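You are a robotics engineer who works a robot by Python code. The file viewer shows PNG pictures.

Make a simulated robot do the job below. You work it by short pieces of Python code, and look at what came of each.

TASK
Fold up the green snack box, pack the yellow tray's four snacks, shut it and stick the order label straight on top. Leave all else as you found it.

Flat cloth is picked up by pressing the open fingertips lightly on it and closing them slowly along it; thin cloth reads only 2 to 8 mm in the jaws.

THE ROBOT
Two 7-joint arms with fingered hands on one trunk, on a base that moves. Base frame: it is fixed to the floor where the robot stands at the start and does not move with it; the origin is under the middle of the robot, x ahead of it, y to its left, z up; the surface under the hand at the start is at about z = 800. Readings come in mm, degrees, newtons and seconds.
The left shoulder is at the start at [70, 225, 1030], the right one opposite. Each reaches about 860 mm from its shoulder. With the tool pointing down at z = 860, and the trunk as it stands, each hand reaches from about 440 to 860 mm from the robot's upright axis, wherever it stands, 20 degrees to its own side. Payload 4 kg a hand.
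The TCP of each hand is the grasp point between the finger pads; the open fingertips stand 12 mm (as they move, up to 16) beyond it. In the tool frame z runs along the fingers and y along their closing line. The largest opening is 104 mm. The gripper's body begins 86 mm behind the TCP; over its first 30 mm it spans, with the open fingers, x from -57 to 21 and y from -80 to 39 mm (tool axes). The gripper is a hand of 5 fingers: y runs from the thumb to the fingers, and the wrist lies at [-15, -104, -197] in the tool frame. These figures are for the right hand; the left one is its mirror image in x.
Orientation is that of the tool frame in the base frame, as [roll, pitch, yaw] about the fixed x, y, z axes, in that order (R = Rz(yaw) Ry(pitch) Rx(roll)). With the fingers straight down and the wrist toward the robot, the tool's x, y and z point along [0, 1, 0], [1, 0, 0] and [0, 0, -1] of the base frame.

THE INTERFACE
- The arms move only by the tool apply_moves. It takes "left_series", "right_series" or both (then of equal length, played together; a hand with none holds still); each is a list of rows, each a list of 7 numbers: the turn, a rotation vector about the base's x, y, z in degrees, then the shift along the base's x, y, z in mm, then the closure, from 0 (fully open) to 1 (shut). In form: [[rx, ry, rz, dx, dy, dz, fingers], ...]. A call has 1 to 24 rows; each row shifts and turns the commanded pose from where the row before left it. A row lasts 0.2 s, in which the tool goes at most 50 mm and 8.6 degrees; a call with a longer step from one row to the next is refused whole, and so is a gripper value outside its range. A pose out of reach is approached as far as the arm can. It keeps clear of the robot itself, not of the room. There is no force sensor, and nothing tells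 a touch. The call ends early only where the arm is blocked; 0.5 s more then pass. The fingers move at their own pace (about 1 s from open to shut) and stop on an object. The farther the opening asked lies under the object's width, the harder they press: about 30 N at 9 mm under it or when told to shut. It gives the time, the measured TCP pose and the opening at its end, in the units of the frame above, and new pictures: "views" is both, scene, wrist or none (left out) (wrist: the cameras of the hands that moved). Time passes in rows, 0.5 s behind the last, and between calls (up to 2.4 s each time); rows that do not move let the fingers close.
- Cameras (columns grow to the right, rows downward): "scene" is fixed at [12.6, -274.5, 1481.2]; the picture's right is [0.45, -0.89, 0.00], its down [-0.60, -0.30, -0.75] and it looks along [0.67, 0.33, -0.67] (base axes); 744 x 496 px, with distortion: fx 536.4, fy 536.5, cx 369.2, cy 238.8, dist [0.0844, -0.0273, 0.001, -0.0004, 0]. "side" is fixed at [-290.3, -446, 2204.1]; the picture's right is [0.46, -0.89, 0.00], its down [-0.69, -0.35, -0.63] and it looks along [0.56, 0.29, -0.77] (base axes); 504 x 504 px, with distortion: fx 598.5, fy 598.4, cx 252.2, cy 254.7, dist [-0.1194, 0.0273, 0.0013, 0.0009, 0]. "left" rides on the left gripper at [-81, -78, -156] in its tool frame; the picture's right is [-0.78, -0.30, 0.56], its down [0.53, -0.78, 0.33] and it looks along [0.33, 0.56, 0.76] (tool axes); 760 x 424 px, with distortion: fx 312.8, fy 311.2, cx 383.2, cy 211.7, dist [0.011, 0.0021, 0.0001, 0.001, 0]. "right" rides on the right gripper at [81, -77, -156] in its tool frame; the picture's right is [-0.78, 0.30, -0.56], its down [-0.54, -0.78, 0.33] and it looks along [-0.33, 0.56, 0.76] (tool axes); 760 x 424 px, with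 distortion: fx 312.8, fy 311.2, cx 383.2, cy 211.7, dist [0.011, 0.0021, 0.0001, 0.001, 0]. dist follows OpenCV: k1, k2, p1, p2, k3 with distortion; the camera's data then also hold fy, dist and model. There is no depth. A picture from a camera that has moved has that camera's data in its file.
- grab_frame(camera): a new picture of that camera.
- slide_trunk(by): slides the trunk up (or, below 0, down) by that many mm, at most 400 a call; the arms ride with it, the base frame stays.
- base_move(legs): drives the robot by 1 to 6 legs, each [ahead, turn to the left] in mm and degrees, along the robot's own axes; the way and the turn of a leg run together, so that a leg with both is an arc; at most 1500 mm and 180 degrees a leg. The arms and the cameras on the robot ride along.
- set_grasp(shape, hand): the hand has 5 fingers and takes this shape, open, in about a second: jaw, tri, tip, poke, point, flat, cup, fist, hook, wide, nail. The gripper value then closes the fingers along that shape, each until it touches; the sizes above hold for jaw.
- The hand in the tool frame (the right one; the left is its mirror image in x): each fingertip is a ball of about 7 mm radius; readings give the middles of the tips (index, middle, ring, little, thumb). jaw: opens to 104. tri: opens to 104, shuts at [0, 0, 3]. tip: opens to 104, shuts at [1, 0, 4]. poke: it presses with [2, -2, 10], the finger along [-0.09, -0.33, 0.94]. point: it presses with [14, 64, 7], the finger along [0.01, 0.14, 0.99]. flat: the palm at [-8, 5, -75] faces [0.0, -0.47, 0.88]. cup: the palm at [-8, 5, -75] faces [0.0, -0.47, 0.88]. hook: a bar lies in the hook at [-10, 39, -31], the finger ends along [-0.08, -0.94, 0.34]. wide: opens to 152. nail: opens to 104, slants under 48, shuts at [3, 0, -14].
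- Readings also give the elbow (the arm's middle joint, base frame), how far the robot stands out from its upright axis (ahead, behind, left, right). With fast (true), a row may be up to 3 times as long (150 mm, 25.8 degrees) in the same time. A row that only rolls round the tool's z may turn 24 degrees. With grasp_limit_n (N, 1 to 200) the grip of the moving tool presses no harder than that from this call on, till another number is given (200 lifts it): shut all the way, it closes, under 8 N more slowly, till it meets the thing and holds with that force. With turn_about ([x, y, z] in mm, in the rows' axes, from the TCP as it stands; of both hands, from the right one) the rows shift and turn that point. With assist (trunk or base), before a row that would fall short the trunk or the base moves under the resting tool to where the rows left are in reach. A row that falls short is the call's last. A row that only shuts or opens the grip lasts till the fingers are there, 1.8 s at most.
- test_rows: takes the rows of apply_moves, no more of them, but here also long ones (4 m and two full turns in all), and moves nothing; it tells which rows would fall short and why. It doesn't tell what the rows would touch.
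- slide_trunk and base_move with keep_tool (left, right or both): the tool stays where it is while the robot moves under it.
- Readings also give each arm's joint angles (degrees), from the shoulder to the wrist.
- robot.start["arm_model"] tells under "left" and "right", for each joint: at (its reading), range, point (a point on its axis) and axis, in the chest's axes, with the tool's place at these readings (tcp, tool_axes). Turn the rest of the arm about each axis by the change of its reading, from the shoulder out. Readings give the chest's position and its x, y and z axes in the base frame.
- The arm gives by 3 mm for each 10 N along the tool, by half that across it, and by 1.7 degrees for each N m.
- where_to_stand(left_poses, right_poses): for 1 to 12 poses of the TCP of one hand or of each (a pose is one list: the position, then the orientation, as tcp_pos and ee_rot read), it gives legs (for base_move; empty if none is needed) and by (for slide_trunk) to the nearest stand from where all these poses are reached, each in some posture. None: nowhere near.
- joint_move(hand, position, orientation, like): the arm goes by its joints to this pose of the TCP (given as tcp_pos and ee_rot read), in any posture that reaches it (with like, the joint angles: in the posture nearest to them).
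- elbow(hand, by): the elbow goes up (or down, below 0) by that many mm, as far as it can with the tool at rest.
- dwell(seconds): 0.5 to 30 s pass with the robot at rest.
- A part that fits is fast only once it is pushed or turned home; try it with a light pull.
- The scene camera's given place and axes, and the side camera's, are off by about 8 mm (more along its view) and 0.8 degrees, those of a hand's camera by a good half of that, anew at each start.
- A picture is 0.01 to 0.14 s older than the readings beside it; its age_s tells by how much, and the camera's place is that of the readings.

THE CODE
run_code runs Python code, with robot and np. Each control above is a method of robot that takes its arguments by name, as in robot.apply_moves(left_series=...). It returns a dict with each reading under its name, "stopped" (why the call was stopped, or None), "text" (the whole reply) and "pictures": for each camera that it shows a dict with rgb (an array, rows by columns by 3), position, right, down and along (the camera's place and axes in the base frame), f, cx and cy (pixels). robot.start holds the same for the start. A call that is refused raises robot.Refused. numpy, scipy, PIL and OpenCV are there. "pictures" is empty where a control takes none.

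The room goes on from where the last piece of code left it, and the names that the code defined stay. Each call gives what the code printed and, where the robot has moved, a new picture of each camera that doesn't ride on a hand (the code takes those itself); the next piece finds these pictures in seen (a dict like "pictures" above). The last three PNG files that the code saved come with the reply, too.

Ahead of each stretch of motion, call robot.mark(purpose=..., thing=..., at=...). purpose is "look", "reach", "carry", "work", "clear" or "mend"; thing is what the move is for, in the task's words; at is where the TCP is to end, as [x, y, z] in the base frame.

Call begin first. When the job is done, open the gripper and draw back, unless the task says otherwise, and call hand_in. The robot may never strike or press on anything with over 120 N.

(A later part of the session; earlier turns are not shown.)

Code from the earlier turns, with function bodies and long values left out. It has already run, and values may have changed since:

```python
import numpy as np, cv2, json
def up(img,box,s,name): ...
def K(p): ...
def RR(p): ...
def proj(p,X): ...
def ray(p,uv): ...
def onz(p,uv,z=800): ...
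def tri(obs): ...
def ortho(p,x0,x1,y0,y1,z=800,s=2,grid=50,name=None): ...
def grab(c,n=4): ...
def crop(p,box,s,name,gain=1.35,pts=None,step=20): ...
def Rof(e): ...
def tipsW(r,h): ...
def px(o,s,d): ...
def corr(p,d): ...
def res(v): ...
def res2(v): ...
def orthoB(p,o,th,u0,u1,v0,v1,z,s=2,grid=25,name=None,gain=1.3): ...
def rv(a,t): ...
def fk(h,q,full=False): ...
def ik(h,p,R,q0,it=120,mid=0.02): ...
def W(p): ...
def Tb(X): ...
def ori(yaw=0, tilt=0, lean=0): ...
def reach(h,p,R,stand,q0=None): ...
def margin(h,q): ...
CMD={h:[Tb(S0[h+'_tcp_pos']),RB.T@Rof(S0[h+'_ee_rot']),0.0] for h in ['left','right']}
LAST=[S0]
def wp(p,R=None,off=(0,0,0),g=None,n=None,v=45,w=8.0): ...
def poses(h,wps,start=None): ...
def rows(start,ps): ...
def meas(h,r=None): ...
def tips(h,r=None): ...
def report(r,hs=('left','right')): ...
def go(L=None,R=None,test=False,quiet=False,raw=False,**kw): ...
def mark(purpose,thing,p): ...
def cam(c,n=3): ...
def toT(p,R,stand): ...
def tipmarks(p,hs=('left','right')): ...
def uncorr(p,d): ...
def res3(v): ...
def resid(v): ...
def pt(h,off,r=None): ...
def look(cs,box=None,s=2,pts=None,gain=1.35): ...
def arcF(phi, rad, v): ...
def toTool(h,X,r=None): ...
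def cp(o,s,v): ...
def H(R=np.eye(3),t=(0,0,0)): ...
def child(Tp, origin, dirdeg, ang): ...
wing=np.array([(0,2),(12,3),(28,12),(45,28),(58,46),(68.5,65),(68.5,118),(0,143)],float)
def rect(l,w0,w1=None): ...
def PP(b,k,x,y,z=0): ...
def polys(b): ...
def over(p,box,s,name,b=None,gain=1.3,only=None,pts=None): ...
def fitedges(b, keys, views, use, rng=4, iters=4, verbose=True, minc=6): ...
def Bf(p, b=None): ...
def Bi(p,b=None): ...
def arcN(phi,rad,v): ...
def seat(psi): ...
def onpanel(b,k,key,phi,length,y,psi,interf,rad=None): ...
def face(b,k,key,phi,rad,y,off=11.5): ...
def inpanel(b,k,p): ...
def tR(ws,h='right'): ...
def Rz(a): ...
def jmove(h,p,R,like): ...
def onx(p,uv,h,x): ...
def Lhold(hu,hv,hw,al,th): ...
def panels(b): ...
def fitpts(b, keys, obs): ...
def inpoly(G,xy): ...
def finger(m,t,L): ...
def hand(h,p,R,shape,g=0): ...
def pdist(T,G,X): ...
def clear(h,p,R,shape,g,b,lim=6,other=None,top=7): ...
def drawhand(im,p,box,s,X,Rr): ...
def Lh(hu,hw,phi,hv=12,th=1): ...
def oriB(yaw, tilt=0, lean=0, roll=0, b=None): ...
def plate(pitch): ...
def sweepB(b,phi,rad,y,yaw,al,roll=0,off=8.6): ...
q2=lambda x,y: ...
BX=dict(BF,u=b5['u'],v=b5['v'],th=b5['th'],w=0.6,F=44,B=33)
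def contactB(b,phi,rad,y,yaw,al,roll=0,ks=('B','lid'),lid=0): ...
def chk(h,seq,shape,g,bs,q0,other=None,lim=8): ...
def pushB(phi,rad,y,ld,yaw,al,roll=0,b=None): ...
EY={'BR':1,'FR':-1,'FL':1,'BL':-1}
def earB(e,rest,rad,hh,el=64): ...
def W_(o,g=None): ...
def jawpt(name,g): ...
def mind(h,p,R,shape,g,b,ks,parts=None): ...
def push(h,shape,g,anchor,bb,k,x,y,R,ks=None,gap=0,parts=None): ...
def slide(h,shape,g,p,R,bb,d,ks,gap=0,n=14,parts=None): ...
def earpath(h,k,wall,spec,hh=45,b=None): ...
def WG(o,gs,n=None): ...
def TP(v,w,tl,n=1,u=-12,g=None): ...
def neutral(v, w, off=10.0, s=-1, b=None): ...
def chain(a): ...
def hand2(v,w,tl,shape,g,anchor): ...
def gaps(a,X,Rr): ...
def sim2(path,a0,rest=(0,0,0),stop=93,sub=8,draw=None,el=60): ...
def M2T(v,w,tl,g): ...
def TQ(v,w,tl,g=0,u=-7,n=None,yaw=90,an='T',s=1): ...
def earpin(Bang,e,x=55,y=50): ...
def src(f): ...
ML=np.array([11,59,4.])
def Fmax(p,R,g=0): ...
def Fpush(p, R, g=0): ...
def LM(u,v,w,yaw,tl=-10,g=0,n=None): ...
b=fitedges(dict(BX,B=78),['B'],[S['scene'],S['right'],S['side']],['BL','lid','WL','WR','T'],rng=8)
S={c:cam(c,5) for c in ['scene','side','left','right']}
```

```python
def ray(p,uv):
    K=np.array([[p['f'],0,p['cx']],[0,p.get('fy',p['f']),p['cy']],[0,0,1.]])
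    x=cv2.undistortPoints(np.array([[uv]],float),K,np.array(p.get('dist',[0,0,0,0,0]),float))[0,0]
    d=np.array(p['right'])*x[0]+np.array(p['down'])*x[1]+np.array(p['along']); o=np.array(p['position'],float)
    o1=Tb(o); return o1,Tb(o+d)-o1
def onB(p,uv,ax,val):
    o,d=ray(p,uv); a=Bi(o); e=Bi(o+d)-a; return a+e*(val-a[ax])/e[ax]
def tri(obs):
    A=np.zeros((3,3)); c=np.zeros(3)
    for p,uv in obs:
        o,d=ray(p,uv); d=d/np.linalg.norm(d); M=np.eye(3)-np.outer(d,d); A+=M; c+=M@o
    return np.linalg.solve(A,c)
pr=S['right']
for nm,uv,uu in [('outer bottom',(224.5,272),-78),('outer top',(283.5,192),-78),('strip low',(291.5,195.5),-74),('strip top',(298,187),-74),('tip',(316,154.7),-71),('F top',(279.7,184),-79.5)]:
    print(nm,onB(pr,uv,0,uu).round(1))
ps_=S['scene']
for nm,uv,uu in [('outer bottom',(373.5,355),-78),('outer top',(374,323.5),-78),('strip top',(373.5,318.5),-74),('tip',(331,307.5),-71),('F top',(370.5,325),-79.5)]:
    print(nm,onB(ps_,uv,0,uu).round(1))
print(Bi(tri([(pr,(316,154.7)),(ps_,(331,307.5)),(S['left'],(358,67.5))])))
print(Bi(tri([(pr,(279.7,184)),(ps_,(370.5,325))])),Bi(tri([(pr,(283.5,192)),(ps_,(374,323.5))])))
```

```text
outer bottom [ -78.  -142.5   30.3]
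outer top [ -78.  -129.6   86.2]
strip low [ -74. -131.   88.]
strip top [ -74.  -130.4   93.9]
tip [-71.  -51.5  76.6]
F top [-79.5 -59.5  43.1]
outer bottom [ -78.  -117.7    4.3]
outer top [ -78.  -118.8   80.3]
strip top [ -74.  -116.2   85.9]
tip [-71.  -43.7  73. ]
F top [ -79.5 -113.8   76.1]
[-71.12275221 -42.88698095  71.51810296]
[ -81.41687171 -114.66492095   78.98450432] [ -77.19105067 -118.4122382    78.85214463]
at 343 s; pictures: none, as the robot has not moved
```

```python
BX.update(R=89.3,Rs=25,Ri=76,BR=90,FR=90,F=88,B=74.6)
print(EY)
oR=hand('right',*meas('right'),'jaw',0.55)
b0=dict(BX,F=74.5)
spec=[(0,74.5,48,12,52,0),(20,80,56,14,52,0),(45,80,72,17,52,0),(70,78,90,20,52,0),(95,74.5,108,23,52,0),(120,74,124,24,52,0),(143,74,138,24,52,0),(164,74,150,24,52,0)]
oF,gF=earpath('left','FL','F',spec,hh=47,b=b0)
chk('left',[o[0] for o in oF],'jaw',0,[o[1] for o in oF],LAST[0]['left_joint angles'],other=oR,lim=10)
for (p,R),bb in oF: print(Bi(p+R@(jawpt('T',0)*[-1,1,1])).round(0),Bi(p+R@ML).round(0))
```

```text
{'BR': 1, 'FR': -1, 'FL': 1, 'BL': -1}
[-66. 124.  57.] q [34, 67, -50, 123, 64, -41, 4] 0.0 0.0 thumb/FL:0 thumbtip/FL:1
[-46. 120.  66.] q [39, 65, -51, 117, 81, -40, -16] 0.0 0.0 thumb/FL:0 thumbtip/FL:1
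[-38. 104.  73.] q [42, 59, -50, 107, 102, -49, -45] 0.1 0.0 thumbtip/FL:0 thumb/FL:0
[-42.  86.  80.] q [46, 52, -50, 97, 114, -64, -64] 0.0 0.0 thumbtip/FL:0 thumb/FL:3
[-56.  68.  86.] q [50, 44, -51, 87, 120, -80, -76] 0.0 0.0 thumbtip/FL:0 thumb/FL:6
[-72.  52.  87.] q [54, 37, -54, 81, 121, -93, -84] 0.0 0.0 thumbtip/FL:0 thumb/FL:9
[-93.  43.  84.] q [57, 32, -57, 78, 121, -102, -90] 0.0 0.0 thumbtip/FL:0
[-114.   40.   79.] q [58, 28, -60, 77, 121, -109, -94] 0.0 0.0 thumbtip/FL:0
[-105.  167.   43.] [-19.  87.  66.]
[-78. 167.  49.] [-5. 78. 76.]
[-55. 158.  54.] [-10.  53.  86.]
[-42. 141.  57.] [-31.  29.  96.]
[-39. 119.  61.] [-62.  11. 106.]
[-42.  96.  61.] [-94.  -0. 107.]
[-53.  78.  58.] [-127.   -3.  104.]
[-68.  67.  53.] [-157.    3.  100.]
at 343 s; pictures: none, as the robot has not moved
```

```python
b1=dict(BX,F=74.5,FL=88)
def beak(e,Bw,yaw,tl,x,hh,an='I',lean=0):
    bb=dict(b1,BL=e,B=Bw); return push('left','jaw',0.95,jawpt(an,0.95),bb,'BL',x,EY['BL']*hh,oriB(yaw,tl,lean))
for sp in [[(0,74.6,-105,42,56,42),(22,82,-105,40,56,42),(45,84,-102,38,56,42),(70,82,-95,34,58,44),(95,75,-80,30,60,46,'M'),(120,74.5,-58,27,58,46,'M'),(143,74.5,-38,25,55,46,'M'),(163,74.5,-22,24,54,46,'M')]]:
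    oB=[beak(*s) for s in sp]
    chk('left',[o[0] for o in oB],'jaw',0.95,[o[1] for o in oB],LAST[0]['left_joint angles'],other=oR,lim=14)
    for (p,R),bb in oB:
        T=panels(bb)[0]['BL']; X=[np.linalg.inv(T)@np.r_[p+R@(jawpt(k,0.95)*[-1,1,1]),1] for k in 'IMR']; print(np.round(X)[:,:3].tolist())
```

```text
[112. 178.  35.] q [65, 24, -37, 16, 115, -112, -109] 67.2 2.7 index/BL:0 indextip/BL:2 middle/BL:13
[ 80. 178.  42.] q [63, 24, -30, 16, 107, -113, -110] 34.4 1.8 index/BL:0 indextip/BL:0 middle/BL:8 middletip/BL:9 middle/WL:10
[ 56. 169.  44.] q [66, 21, -32, 7, 105, -111, -115] 0.3 0.1 index/BL:0 indextip/BL:0 middle/BL:3 middletip/BL:3 ring/WL:5 palm/WL:6 middle/WL:14
[ 40. 156.  50.] q [69, 19, -34, 2, 105, -110, -114] 21.8 6.6 palm/WL:-2 middletip/BL:0 middle/BL:0 little/WL:0 index/BL:4 indextip/BL:4 littletip/WL:10
[ 17. 135.  61.] q [68, 18, -35, 2, 109, -106, -107] 58.9 18.0 middletip/BL:0 middle/BL:0 ring/BL:8 indextip/BL:8 ringtip/BL:8 index/BL:9
[ 18. 103.  61.] q [68, 16, -39, 2, 114, -95, -96] 92.7 29.4 middletip/BL:0 middle/BL:0 indextip/BL:7 ring/BL:8 ringtip/BL:8 index/BL:9 thumbtip/FL:12
[30. 78. 58.] q [69, 13, -46, 2, 116, -82, -82] 117.2 37.5 thenar/FL:-1 middletip/BL:0 middle/BL:0 thumb/FL:1 indextip/BL:7 ring/BL:8 ringtip/BL:8
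[46. 61. 54.] q [74, 7, -61, 2, 113, -69, -58] 133.1 41.7 middletip/BL:0 middle/BL:0 ring/BL:6 ringtip/BL:6 indextip/BL:8 index/BL:10 littletip/BL:13
[[56.0, -42.0, -16.0], [52.0, -46.0, -32.0], [49.0, -54.0, -46.0]]
[[56.0, -42.0, -11.0], [46.0, -44.0, -24.0], [38.0, -50.0, -37.0]]
[[56.0, -42.0, -9.0], [42.0, -44.0, -18.0], [30.0, -49.0, -28.0]]
[[58.0, -44.0, -13.0], [42.0, -46.0, -17.0], [27.0, -52.0, -23.0]]
[[76.0, -42.0, -16.0], [60.0, -46.0, -17.0], [46.0, -54.0, -20.0]]
[[75.0, -42.0, -16.0], [58.0, -46.0, -16.0], [43.0, -53.0, -19.0]]
[[72.0, -43.0, -16.0], [55.0, -46.0, -16.0], [40.0, -52.0, -17.0]]
[[71.0, -44.0, -16.0], [54.0, -46.0, -15.0], [38.0, -51.0, -16.0]]
at 343 s; pictures: none, as the robot has not moved
```

```python
sp=[(0,74.6,-68,40,56,44),(22,82,-72,38,57,44),(45,84,-76,34,58,44),(70,82,-78,30,60,46),(95,75,-72,25,57,46,'M'),(120,74.5,-55,21,56,46,'M'),(143,74.5,-36,20,54,46,'M'),(163,74.5,-20,20,53,46,'M')]
oB=[beak(*s) for s in sp]
chk('left',[o[0] for o in oB],'jaw',0.95,[o[1] for o in oB],[50,35,-50,60,110,-80,-70],other=oR,lim=14)
for (p,R),bb in oB:
    T=panels(bb)[0]['BL']; X=[np.linalg.inv(T)@np.r_[p+R@(jawpt(k,0.95)*[-1,1,1]),1] for k in 'IMRT']; print(np.round(X)[:,:3].tolist())
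print([ (j['range']) for j in robot.start['arm_model']['left']['joints']] if 'joints' in robot.start['arm_model']['left'] else robot.start['arm_model']['left'])
```

```text
[111. 182.  36.] q [43, 37, -31, 51, 125, -69, -91] 0.0 0.0 index/BL:0 indextip/BL:5 thumbtip/BL:13
[ 77. 184.  44.] q [39, 42, -32, 60, 126, -70, -88] 0.0 0.0 index/BL:0 indextip/BL:1 thumbtip/BL:14
[ 52. 175.  47.] q [38, 45, -34, 68, 124, -70, -84] 0.0 0.0 index/BL:0 indextip/BL:0 middle/BL:10 middletip/BL:11
[ 35. 156.  53.] q [39, 47, -36, 75, 120, -67, -78] 0.0 0.0 index/BL:0 indextip/BL:0 middle/BL:2 middletip/BL:3 little/WL:11 palm/WL:11
[ 19. 135.  61.] q [37, 52, -39, 89, 113, -56, -64] 0.0 0.0 middle/BL:0 middletip/BL:1 index/BL:6 indextip/BL:6 ring/BL:11 ringtip/BL:11
[ 19. 105.  62.] q [39, 56, -49, 104, 87, -38, -27] 0.0 0.0 middletip/BL:0 middle/BL:0 index/BL:8 indextip/BL:8 ring/BL:9 ringtip/BL:9 thumbtip/FL:13
[30. 79. 59.] q [36, 50, -48, 112, 43, -43, 19] 0.0 0.0 middletip/BL:0 middle/BL:0 thenar/FL:2 thumb/FL:4 index/BL:8 ring/BL:8 indextip/BL:8
[46. 62. 55.] q [32, 39, -45, 113, 19, -58, 38] 0.0 0.0 middletip/BL:0 middle/BL:0 ring/BL:7 ringtip/BL:7 index/BL:9 indextip/BL:9 littletip/BL:14
[[56.0, -44.0, -21.0], [62.0, -48.0, -36.0], [70.0, -55.0, -49.0], [73.0, -32.0, -24.0]]
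[[57.0, -44.0, -14.0], [56.0, -46.0, -31.0], [57.0, -52.0, -46.0], [72.0, -33.0, -22.0]]
[[58.0, -44.0, -11.0], [49.0, -46.0, -25.0], [43.0, -51.0, -40.0], [69.0, -34.0, -26.0]]
[[60.0, -46.0, -11.0], [46.0, -48.0, -20.0], [33.0, -54.0, -29.0], [63.0, -37.0, -30.0]]
[[73.0, -42.0, -15.0], [57.0, -46.0, -19.0], [43.0, -54.0, -24.0], [69.0, -34.0, -35.0]]
[[73.0, -42.0, -17.0], [56.0, -46.0, -18.0], [41.0, -53.0, -21.0], [67.0, -35.0, -35.0]]
[[71.0, -43.0, -17.0], [54.0, -46.0, -17.0], [39.0, -52.0, -19.0], [64.0, -34.0, -34.0]]
[[70.0, -44.0, -17.0], [53.0, -46.0, -16.0], [37.0, -51.0, -17.0], [62.0, -34.0, -34.0]]
{'at': [89.55, 37.28, -45.12, 106.54, 65.3, -115.17, 51.99], 'range': [[-66.0, 170.0], [-23.0, 147.0], [-147.0, 147.0], [2.0, 144.0], [-164.0, 164.0], [-115.0, 115.0], [-172.0, 172.0]], 'point': [[69.8, 155.0, 0.1], [69.8, 225.0, 0.1], [148.6, 285.0, -0.5], [341.1, 413.6, 12.1], [377.7, 351.3, 82.9], [417.8, 201.0, 225.2], [450.8, 201.0, 181.3]], 'axis': [[0.0, -1.0, 0.0], [0.0077, 0.0, 1.0], [-0.7957, -0.6057, 0.0062], [0.4219, -0.5615, -0.7118], [-0.1901, 0.7129, -0.675], [-0.6291, -0.6163, -0.4737], [-0.6013, -0.0003, 0.799]], 'slides': [False, False, False, False, False, False, False], 'tcp': [522.1, 186.1, 27.9], 'tool_axes': [[-0.0007, 1.0, -0.0001], [1.0, 0.0007, -0.0007], [-0.0007, -0.0001, -1.0]]}
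at 343 s; pictures: none, as the robot has not moved
```

```python
cm=Bi(CMD['right'][0]+CMD['right'][1]@jawpt('M',0.55)); print(cm)
Rhold=[TQ(-105,89,26,0.55,u=cm[0],an='M',n=2),TQ(-104,82,26,0.55,u=cm[0],an='M',n=1)]
def LT(u,v,w,yaw,tl,g=0,n=None): return wp(Bf((u,v,w)),oriB(yaw,tl),off=jawpt('T',g)*[-1,1,1],g=g,n=n,v=48,w=8.4)
print(Bi(CMD['left'][0]+CMD['left'][1]@jawpt('T',0)))
inF=[LT(-116,112,48,-52,-5),LT(-118,140,48,-48,4),LT(-113,166,45,-48,11)]
back=[oF[6],oF[5]]
pathF=inF+W_(oF[1:])+W_(back)
ps=poses('left',inF)
chk('left',[(p,R) for p,R,g in ps],'jaw',0,[b0]*len(ps),LAST[0]['left_joint angles'],other=oR,lim=8)
r=go(L=pathF,test=True)
```

```text
[  4.         -96.02111844  82.689452  ]
[-106.74094152  105.88446583   23.57412032]
[-79.  65.  45.] q [47, 49, -58, 120, 60, -69, 11] 0.0 0.0 thumb/F:4 thumbtip/F:6 thumbtip/FL:7 thumb/FL:7
[-79.  80.  49.] q [44, 54, -55, 123, 59, -63, 11] 0.0 0.0 thumb/FL:7 thumb/F:8
[-78.  96.  54.] q [40, 60, -53, 125, 59, -56, 11] 0.0 0.0 
[-74. 123.  58.] q [34, 68, -50, 125, 63, -42, 5] 0.0 0.0 thumb/FL:8
24 rows; every row is in reach
left fingertips at the last pose, as now bent (base frame): [[423.0, 72.0, 910.0], [436.0, 61.0, 910.0], [450.0, 53.0, 913.0], [470.0, 54.0, 930.0], [488.0, 163.0, 865.0]]
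at 343 s; pictures: scene, side
```

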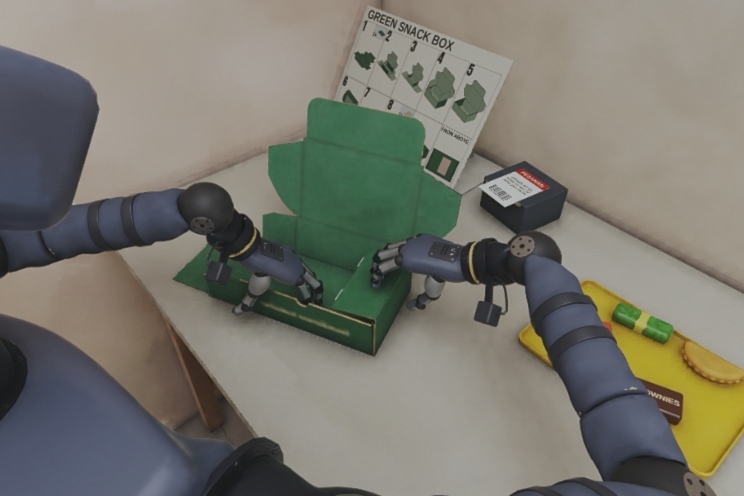

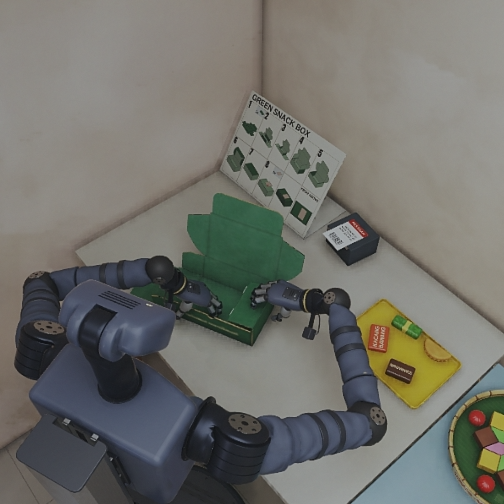

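```python
mark('work','green snack box right side fold (steady the box)',Bf((-7,-131,70)))
r=go(R=Rhold)
print(Bi(tips('right')).round(1))
S={c:cam(c) for c in ['scene','right']}
b=fitedges(dict(BX),['u','v','th','B'],[S['scene'],S['right']],['F','BL','lid','WL','WR','T','L','Li'],rng=4)
over(S['scene'],(280,200,480,370),6,'b.png',b=b)
```

```text
t344.0 right tcp [ 86.2 -66.8  81.3] err [-0.8  0.6  9. ] rot [ 0.9 -0.3  0.2] w 46.0 q [52, 39, -56, 85, 117, -62, -69] elb [   7. -485.  190.] chest 1148.4
    tips [[68.9, -44.4, 90.3], [84.3, -36.5, 92.3], [97.7, -91.3, 64.5]] tool [[6.0, 28.8, 4.3], [-11.3, 30.1, 3.0], [0.1, -31.7, 2.9]]
[[ -13.7 -104.6   90.3]
 [   3.6 -104.    92.3]
 [  19.6 -104.9   95.8]
 [  34.8 -108.   107.5]
 [  -7.3 -159.3   64.5]]
{'u': 37.0, 'v': 56.6, 'th': 25.0, 'B': 74.7} n 498 med 0.74
at 344 s; pictures: scene, side, b.png
```

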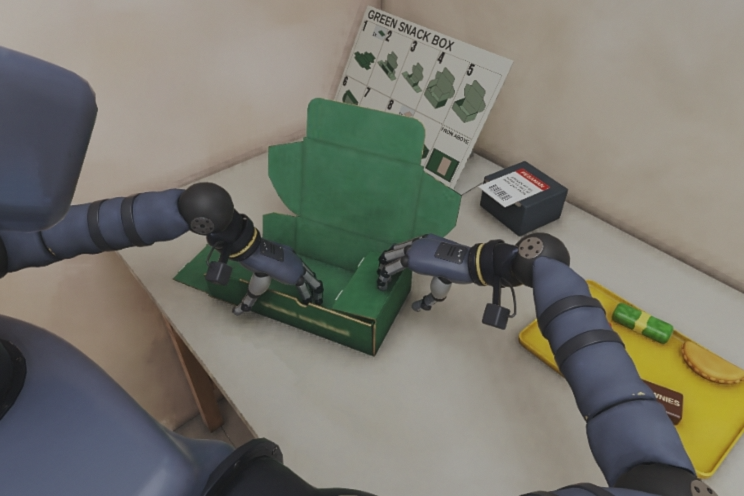

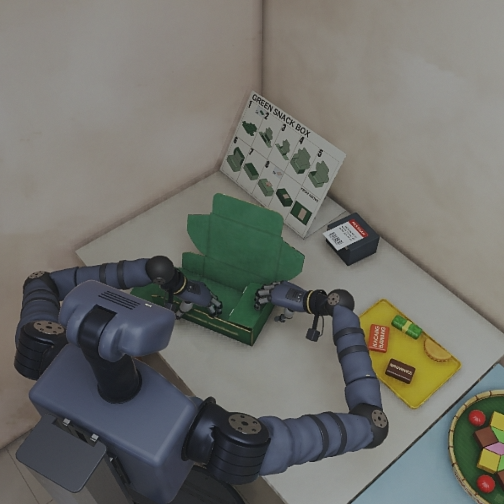

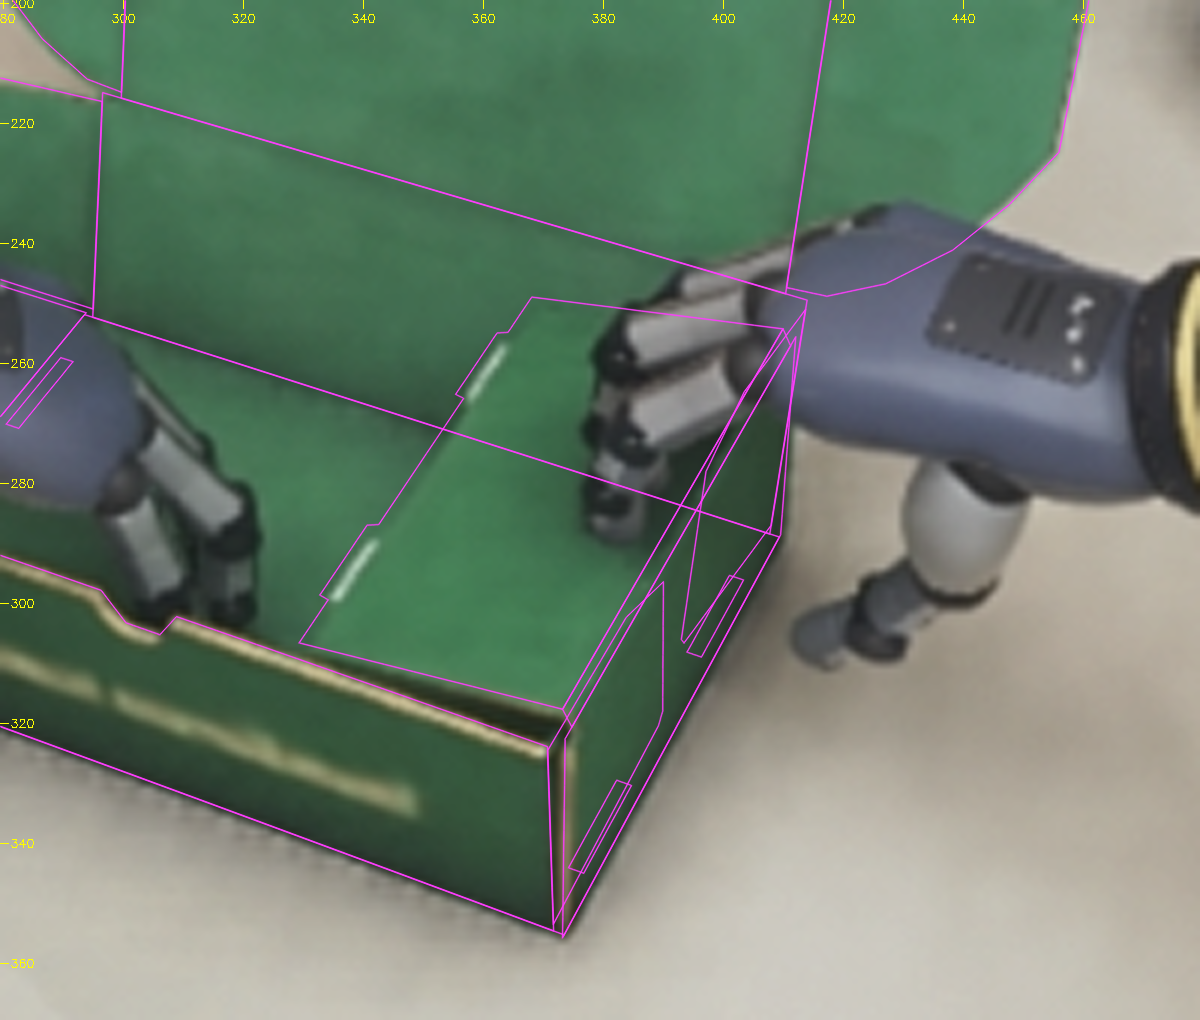

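```python
mark('work','green snack box front left ear (fold in)',oF[-1][0][0])
r=go(L=inF+W_(oF[1:]))
report(r,('right',))
S={c:cam(c) for c in ['scene','side','left','right']}
b=fitedges(dict(BX,F=74,FL=162),['u','v','th','B','F'],[S['scene'],S['right'],S['side']],['F','BL','lid','WL','WR','T','L','Li'],rng=6)
over(S['scene'],(140,80,480,370),4,'b.png',b=b)
over(S['left'],(0,0,760,424),2,'a.png',b=b,gain=1.5)
```

```text
t349.4 left tcp [-83.   46.9  80.7] err [0.2 2.1 1.2] rot [-0.1  0.1 -0.1] w 95.0 q [59, 29, -63, 78, 123, -108, -95] elb [-272.  257.  205.] chest 1150.9
    tips [[-118.5, 6.3, 101.7], [-105.5, -5.2, 100.8], [-55.0, 87.6, 56.4]] tool [[-5.6, 57.5, 2.7], [11.7, 58.9, 4.3], [-0.6, -55.1, 2.0]]
t349.4 right tcp [ 88.2 -66.6  79.4] err [1.2 0.8 7.1] rot [ 1.2 -0.1  0.2] w 46.7 q [52, 39, -56, 85, 118, -62, -69] elb [   7. -485.  190.] chest 1150.9
    tips [[70.0, -43.7, 89.0], [85.2, -35.0, 90.3], [99.7, -91.0, 62.4]] tool [[6.6, 29.8, 4.3], [-10.8, 31.6, 4.0], [0.1, -31.7, 2.9]]
{'u': 36.9, 'v': 55.7, 'th': 24.9, 'B': 74.7, 'F': 78.5} n 747 med 0.77
at 355 s; pictures: scene, side, b.png, a.png
```

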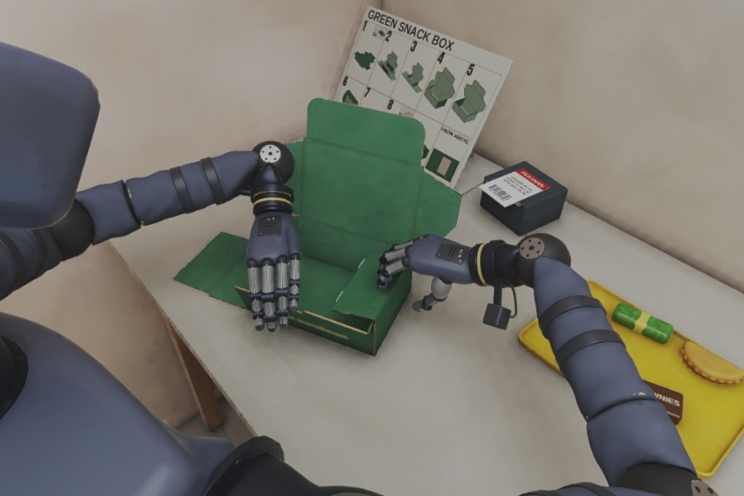

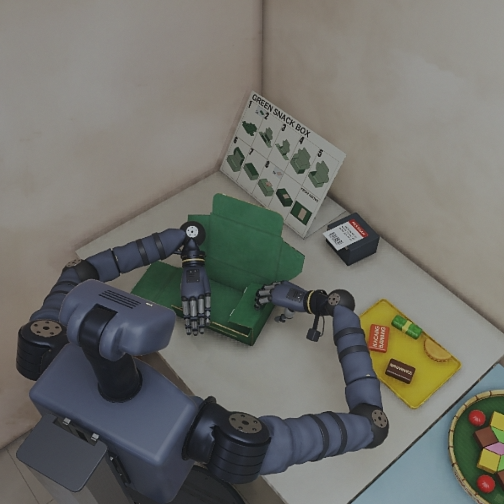

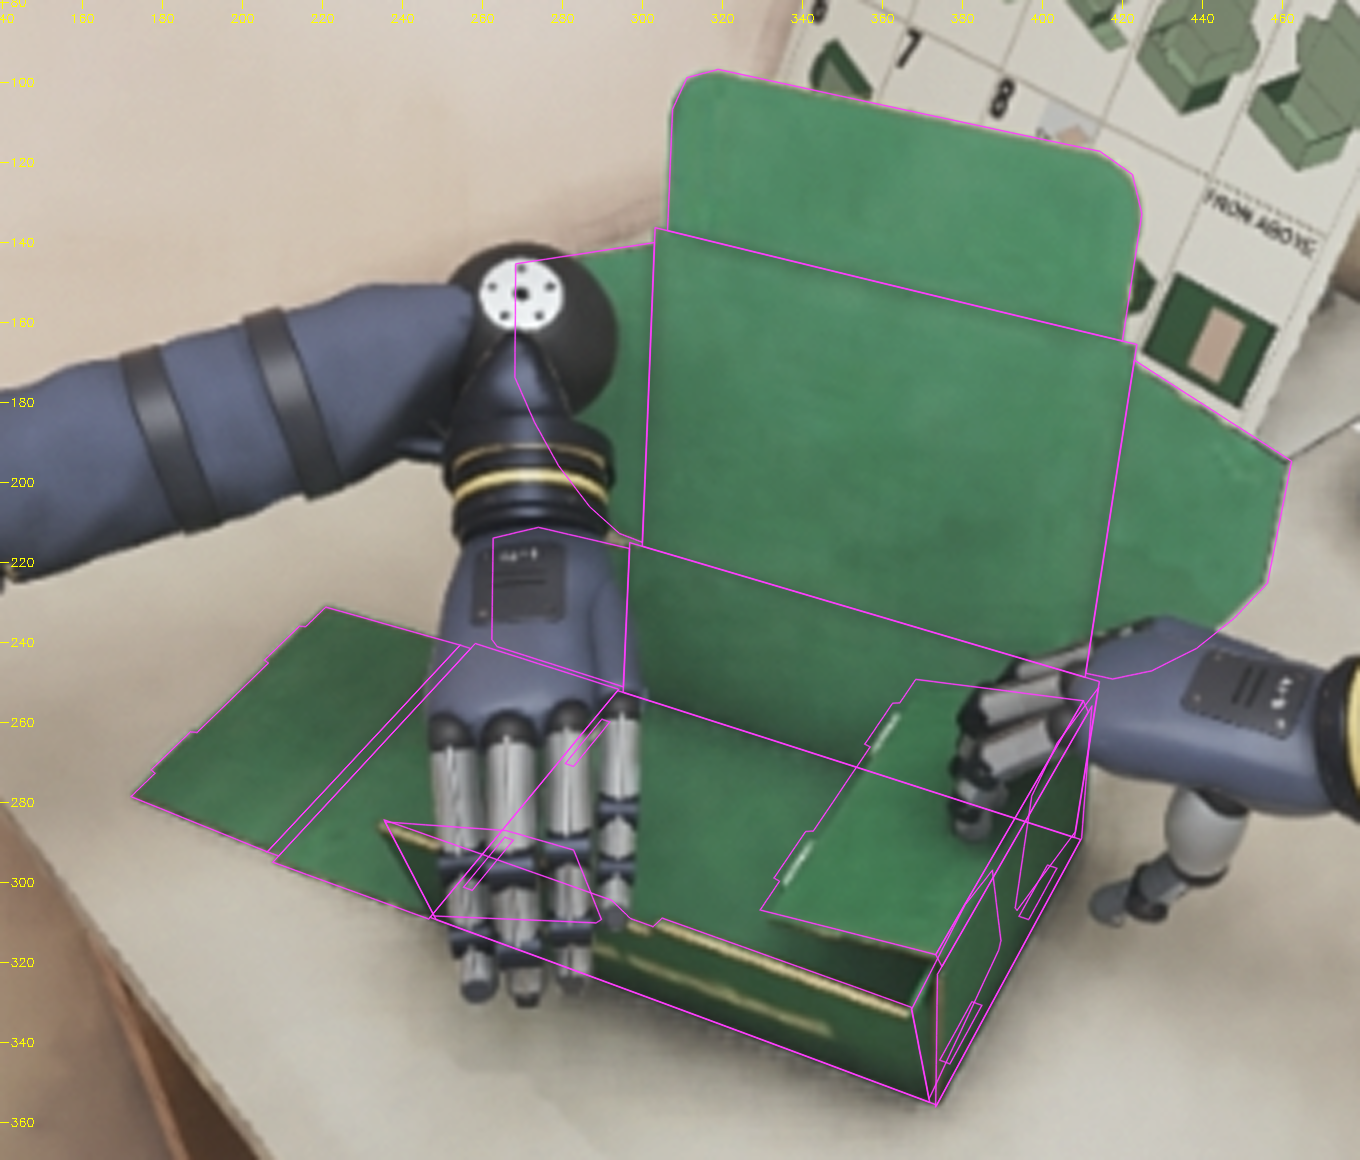

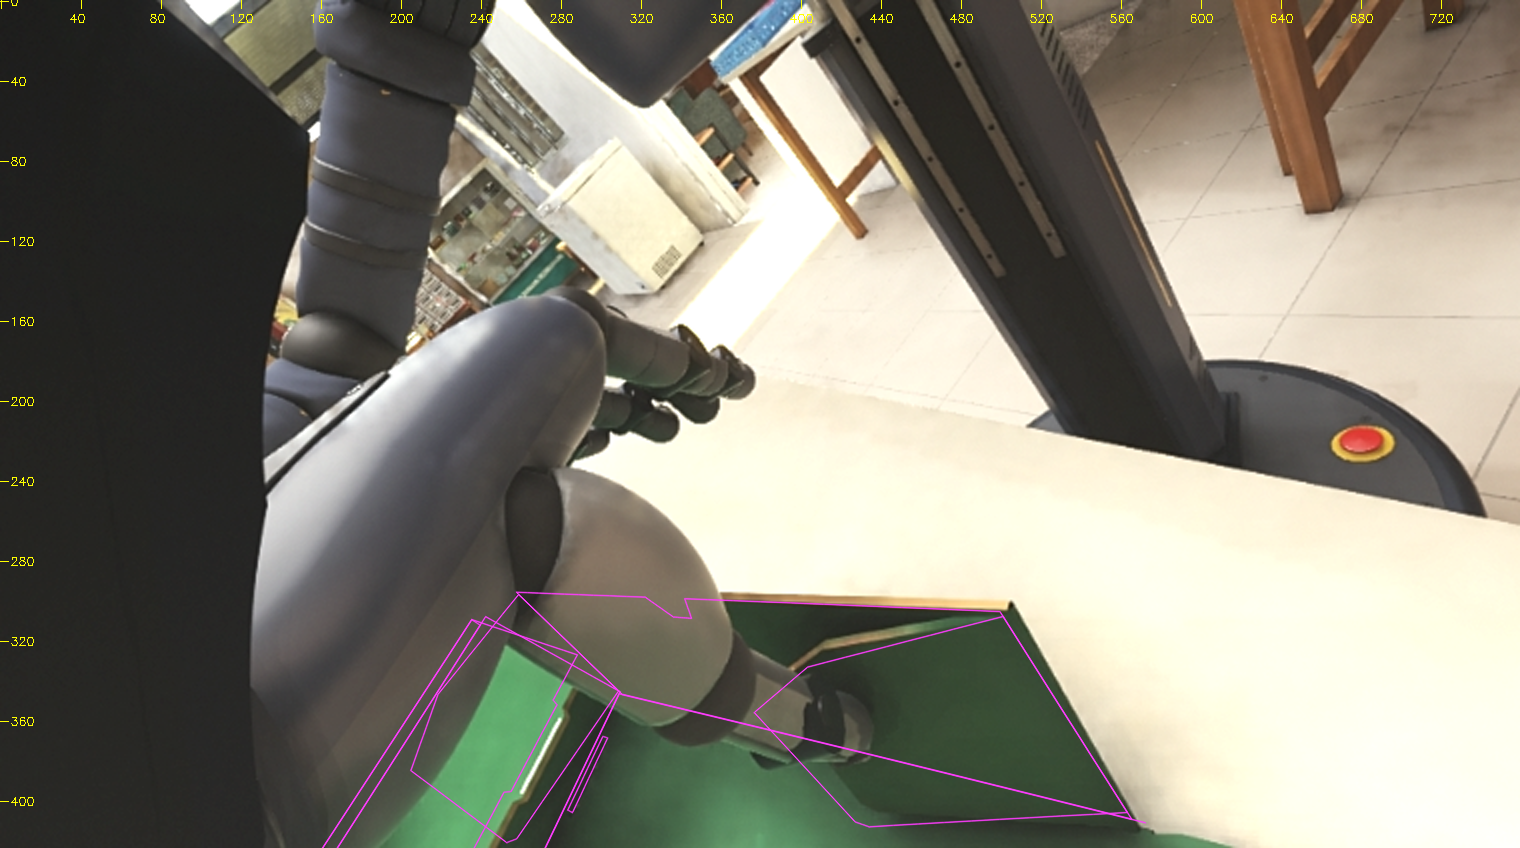

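```python
oR=hand('right',*meas('right'),'jaw',0.55)
def LC(u,v,w,yaw,tl,g=0.95,n=None): return wp(Bf((u,v,w)),oriB(yaw,tl),g=g,n=n,v=48,w=8.4)
backF=W_([oF[6],oF[5],oF[4]])+[LT(-36,140,66,-98,24,g=0.1)]
toB=[LC(-5,160,100,-88,28,0.6),LC(50,205,72,-76,35,0.95),LC(108,214,42,-68,40),LC(118,190,36,-68,40)]
ps=poses('left',backF+toB)
chk('left',[(p,R) for p,R,g in ps],'jaw',[g for p,R,g in ps],[dict(b1,FL=90)]*len(ps),LAST[0]['left_joint angles'],other=oR,lim=12)
r=go(L=backF+toB+W_(oB,0.95),test=True)
```

```text
[-103.   41.   82.] q [59, 31, -61, 77, 123, -104, -93] 0.0 0.0 
[-93.  43.  84.] q [58, 33, -60, 78, 123, -101, -91] 0.0 0.0 
[-83.  47.  85.] q [57, 35, -59, 79, 123, -96, -88] 0.0 0.0 thumb/FL:10 thumbtip/FL:11
[-72.  52.  87.] q [56, 38, -57, 81, 123, -91, -85] 0.0 0.0 thumbtip/FL:2 thumb/FL:2
[-64.  60.  87.] q [54, 41, -56, 84, 123, -85, -81] 0.0 0.0 thumb/FL:-9 thumbtip/FL:-8
[-56.  68.  86.] q [52, 45, -54, 87, 122, -79, -77] 0.0 0.0 thumbtip/FL:-5 thumb/FL:1
[-49.  79.  88.] q [51, 48, -53, 89, 122, -75, -76] 0.0 0.0 thumbtip/FL:6
[-43.  92.  90.] q [49, 50, -52, 90, 123, -72, -74] 0.0 0.0 
[-24. 126.  95.] q [48, 53, -49, 86, 126, -72, -77] 0.0 0.0 
[ -5. 160. 100.] q [47, 55, -47, 82, 129, -72, -79] 0.0 0.0 
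[ 23. 183.  86.] q [45, 53, -45, 75, 132, -71, -83] 0.0 0.0 
[ 50. 205.  72.] q [44, 51, -43, 66, 134, -70, -87] 0.0 0.0 
[ 79. 210.  57.] q [45, 47, -42, 58, 135, -70, -91] 0.0 0.0 middletip/BL:6 middle/BL:11 indextip/BL:11
[108. 214.  42.] q [47, 42, -41, 48, 136, -70, -95] 0.0 0.0 index/BL:12 indextip/BL:12
[118. 190.  36.] q [48, 39, -42, 47, 135, -68, -95] 0.0 0.0 index/BL:9
28 rows; every row is in reach
left fingertips at the last pose, as now bent (base frame): [[626.0, 104.0, 875.0], [632.0, 120.0, 874.0], [637.0, 135.0, 878.0], [633.0, 153.0, 895.0], [526.0, 143.0, 837.0]]
at 357 s; pictures: scene, side
```

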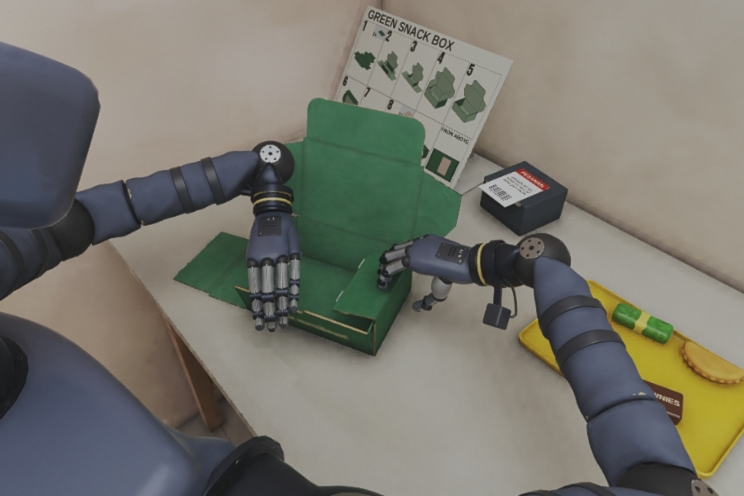

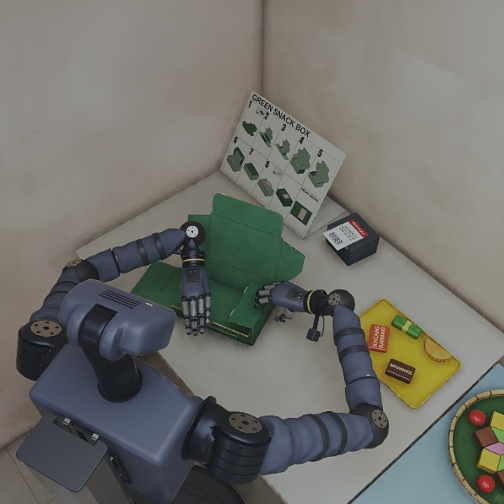

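```python
toB=[LC(-5,160,100,-88,28,0.6),LC(50,207,72,-76,35,0.95),LC(106,217,42,-68,40),LC(118,190,36,-68,40)]
mark('work','green snack box back left ear (fold in)',oB[-1][0][0])
r=go(L=backF+toB+W_(oB[1:],0.95))
report(r,('right',))
S={c:cam(c) for c in ['scene','side','left','right']}
b=fitedges(dict(BX,F=74,FL=90,BL=160),['u','v','th','B','F'],[S['scene'],S['right'],S['side']],['F','lid','WL','WR','T','L','Li'],rng=6)
over(S['scene'],(140,80,480,370),4,'b.png',b=b)
over(S['left'],(0,0,760,424),2,'a.png',b=b,gain=1.5)
over(S['right'],(240,60,560,240),4,'c.png',b=b,gain=1.5,only=['BL','FL','F','B'])
```

```text
t364.4 left tcp [ 52.1 130.5  55.2] err [-0.9 -1.1  0.1] rot [ 0.  -0.2 -0.3] w 5.6 q [40, 44, -55, 114, 19, -56, 47] elb [-382.  287.  166.] chest 1150.3
    tips [[64.8, 125.3, 55.4], [62.2, 142.0, 55.5], [42.8, 129.9, 48.4]] tool [[-6.2, 11.6, 4.1], [10.6, 10.4, 3.5], [0.1, -11.1, 3.2]]
t364.4 right tcp [ 89.4 -69.9  71.6] err [ 2.4 -2.5 -0.7] rot [-0.3 -0.1  0. ] w 44.1 q [52, 39, -56, 84, 117, -62, -69] elb [   7. -482.  191.] chest 1150.3
    tips [[72.9, -48.4, 79.6], [88.8, -41.7, 79.7], [101.7, -95.1, 55.1]] tool [[5.9, 27.3, 4.3], [-11.3, 26.8, 3.9], [-0.6, -32.4, 2.7]]
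{'u': 29.4, 'v': 58.1, 'th': 24.9, 'B': 73.3, 'F': 95.6} n 301 med 1.7
at 364 s; pictures: scene, side, b.png, a.png, c.png
```

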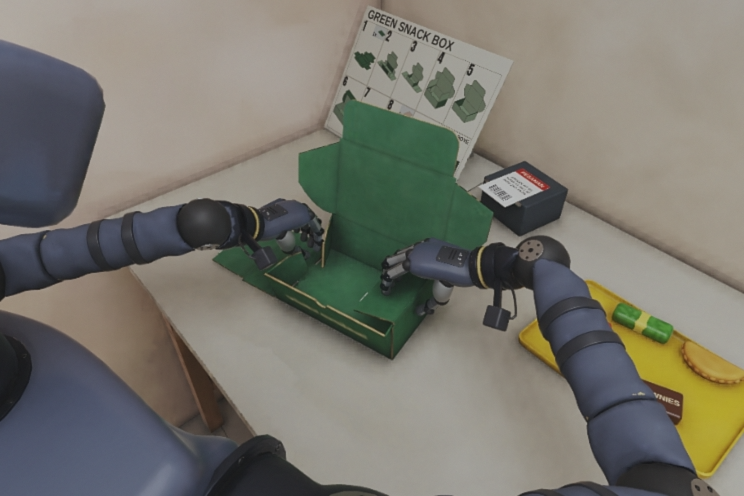

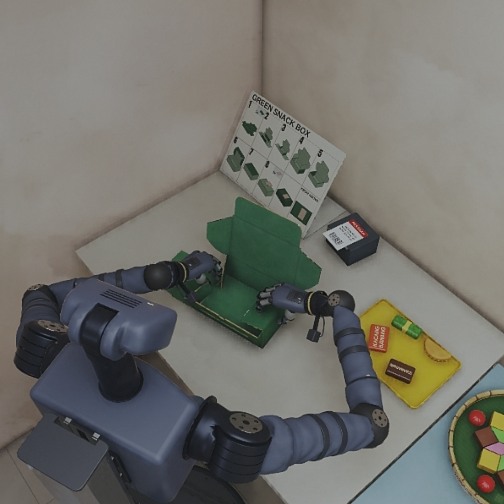

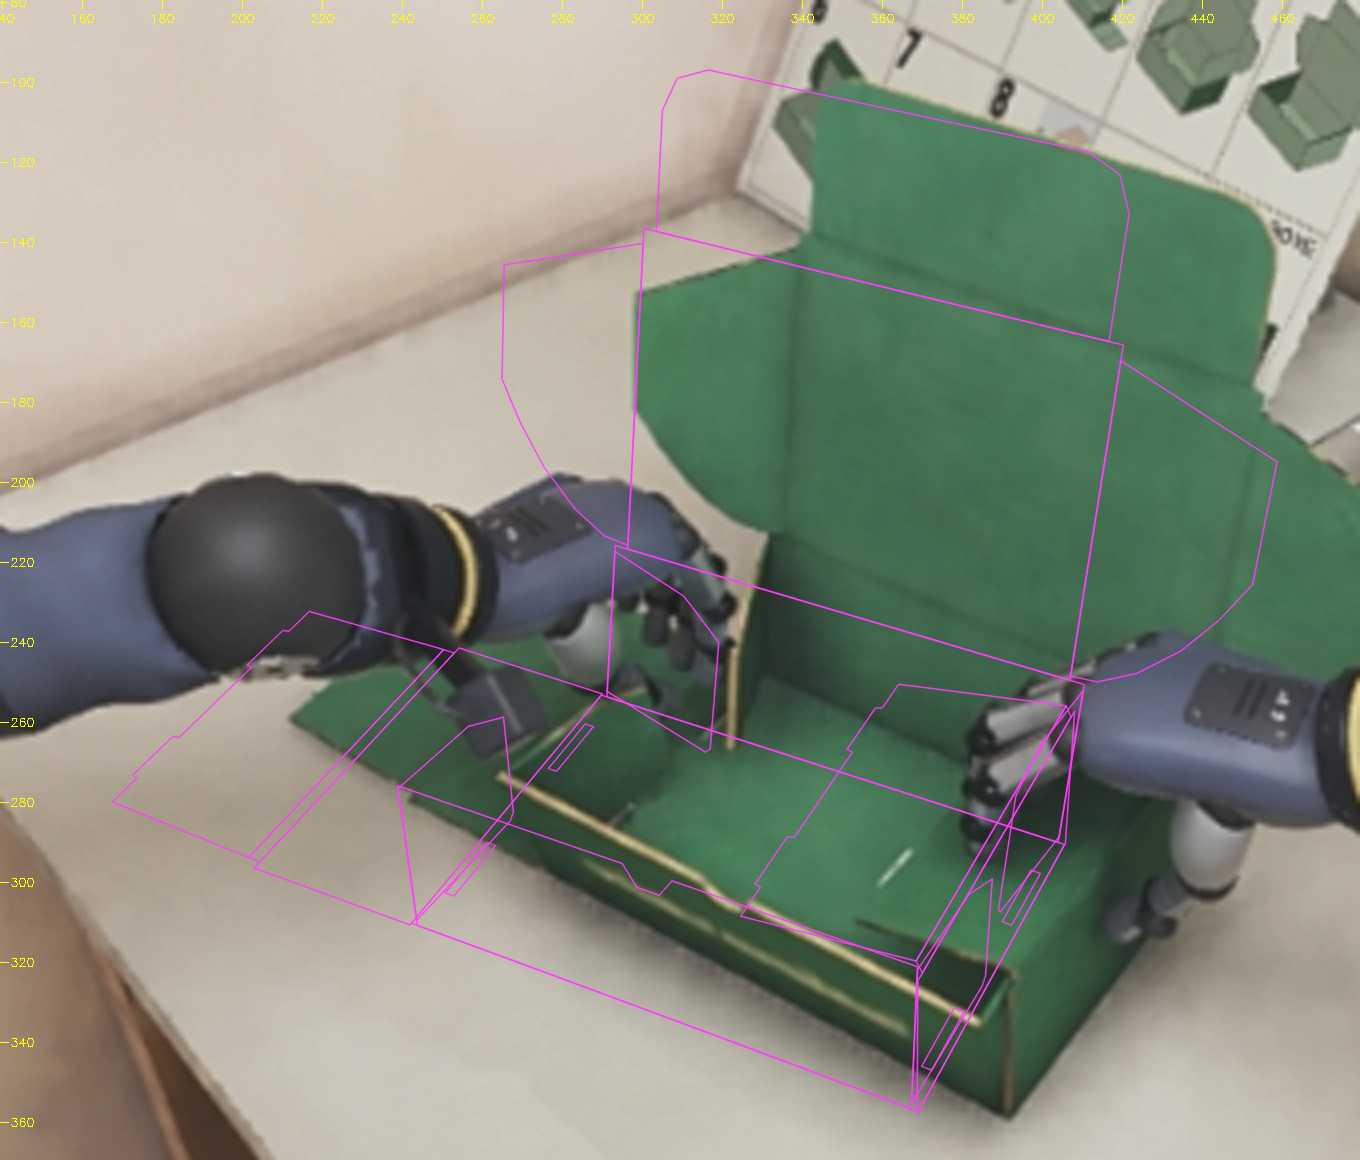

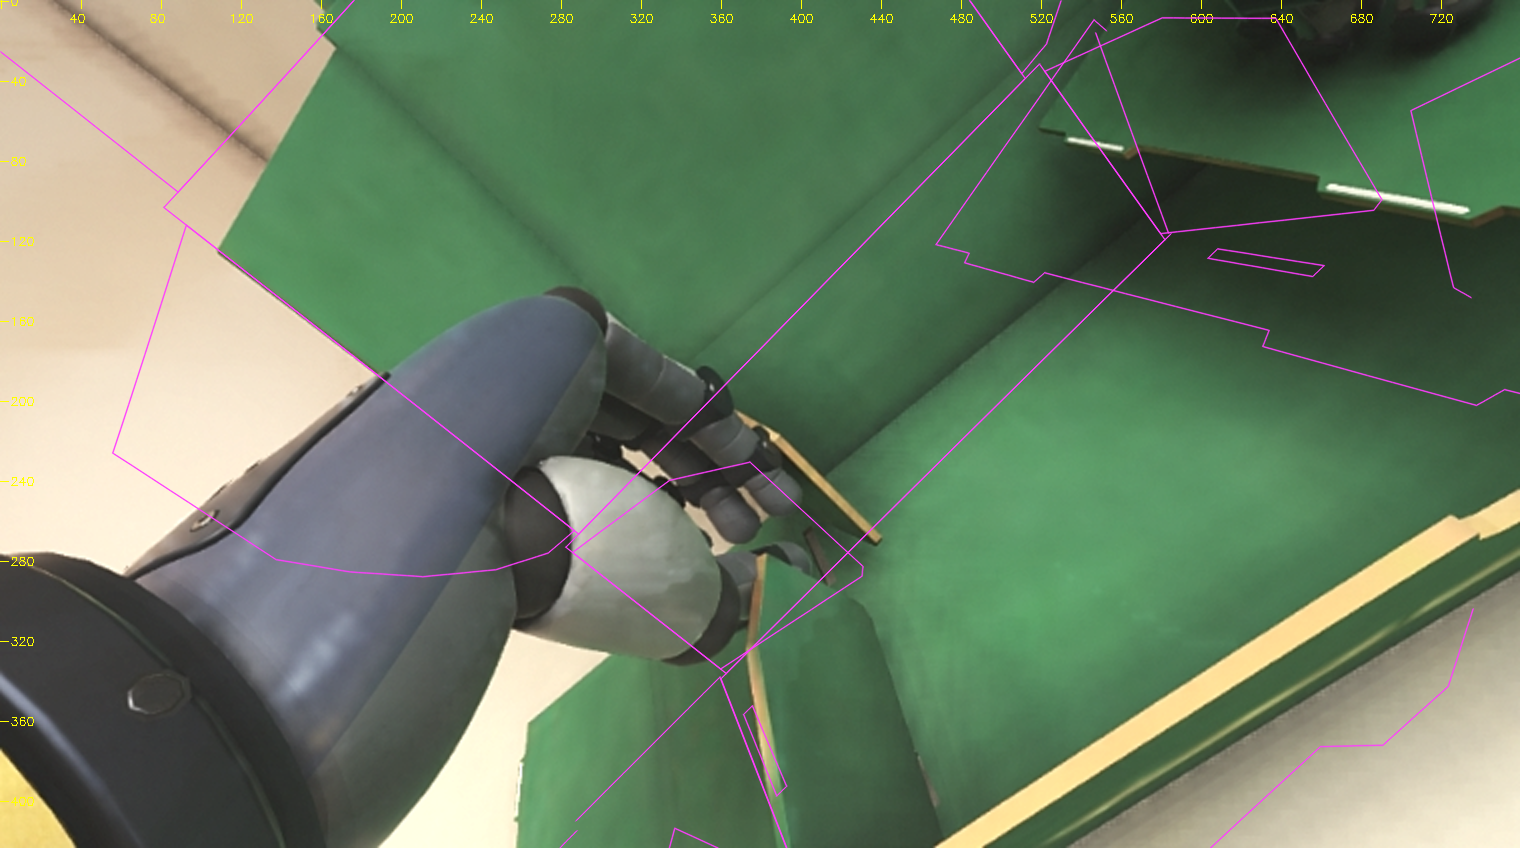

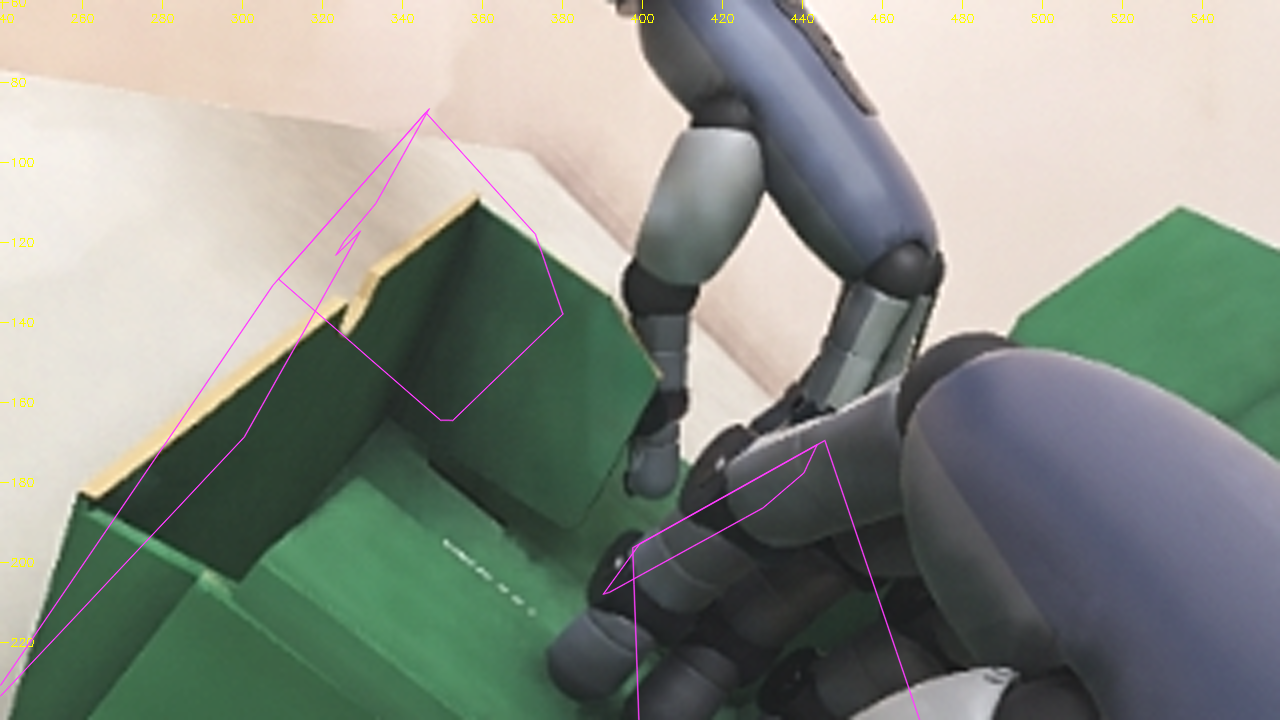

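```python
S={c:cam(c,5) for c in ['scene','side','left','right']}
sc,pl,pr=S['scene'],S['left'],S['right']
obs=[(sc,'R',0,-78,(391.5,358.5)),(sc,'F',77,114.5,(384,334.7)),(sc,'F',77,-114.5,(264.3,273)),(sc,'Li',76,71,(212,258.7)),(sc,'WL',68.5,-118,(298.5,152.5)),(sc,'B',78.5,114.5,(332,213))]
for sg in (1,-1):
  for sg2 in (1,-1):
    o=[(sc,'R',0,-78*sg,(391.5,358.5)),(sc,'F',77,114.5,(384,334.7)),(sc,'F',77,-114.5,(264.3,273)),(sc,'Li',76,71*sg2,(212,258.7)),obs[4],obs[5]]
    bb=fitpts(dict(BX,th=12,u=65,v=30,F=76,B=78),['u','v','th','F','B'],o)
    if sg==1 and sg2==1: b=bb
```

```text
{'u': 77.4, 'v': 29.1, 'th': 15.7, 'F': 75.4, 'B': 88.1} 5.2
{'u': 72.0, 'v': 29.4, 'th': 17.5, 'F': 78.5, 'B': 83.3} 46.7
{'u': 56.9, 'v': 19.3, 'th': 11.6, 'F': 93.8, 'B': 88.5} 49.0
{'u': 5.3, 'v': 29.0, 'th': 19.8, 'F': 153.8, 'B': 50.9} 46.3
at 364 s; pictures: none, as the robot has not moved
```

```python
b.update(FL=90,BL=105,Rs=45,Ri=70,R=90,lid=0)
b=fitedges(b,['u','v','th','F','B','lid'],[sc,S['side']],['F','lid','WL','WR','T','L','Li','R'],rng=7)
b=fitedges(b,['u','v','th','F','B','lid'],[sc,pl,pr,S['side']],['F','lid','WL','WR','T','L','Li','R'],rng=4)
over(sc,(190,80,510,370),4,'b.png',b=b)
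over(pl,(0,0,760,424),2,'a.png',b=b,gain=1.5)
over(pr,(160,60,560,340),4,'c.png',b=b,gain=1.5)
```

```text
{'u': 76.5, 'v': 27.8, 'th': 16.0, 'F': 77.9, 'B': 90.3, 'lid': -12.3} n 607 med 0.73
{'u': 76.3, 'v': 26.5, 'th': 15.8, 'F': 78.2, 'B': 92.3, 'lid': -15.4} n 679 med 0.5
at 364 s; pictures: b.png, a.png, c.png
```

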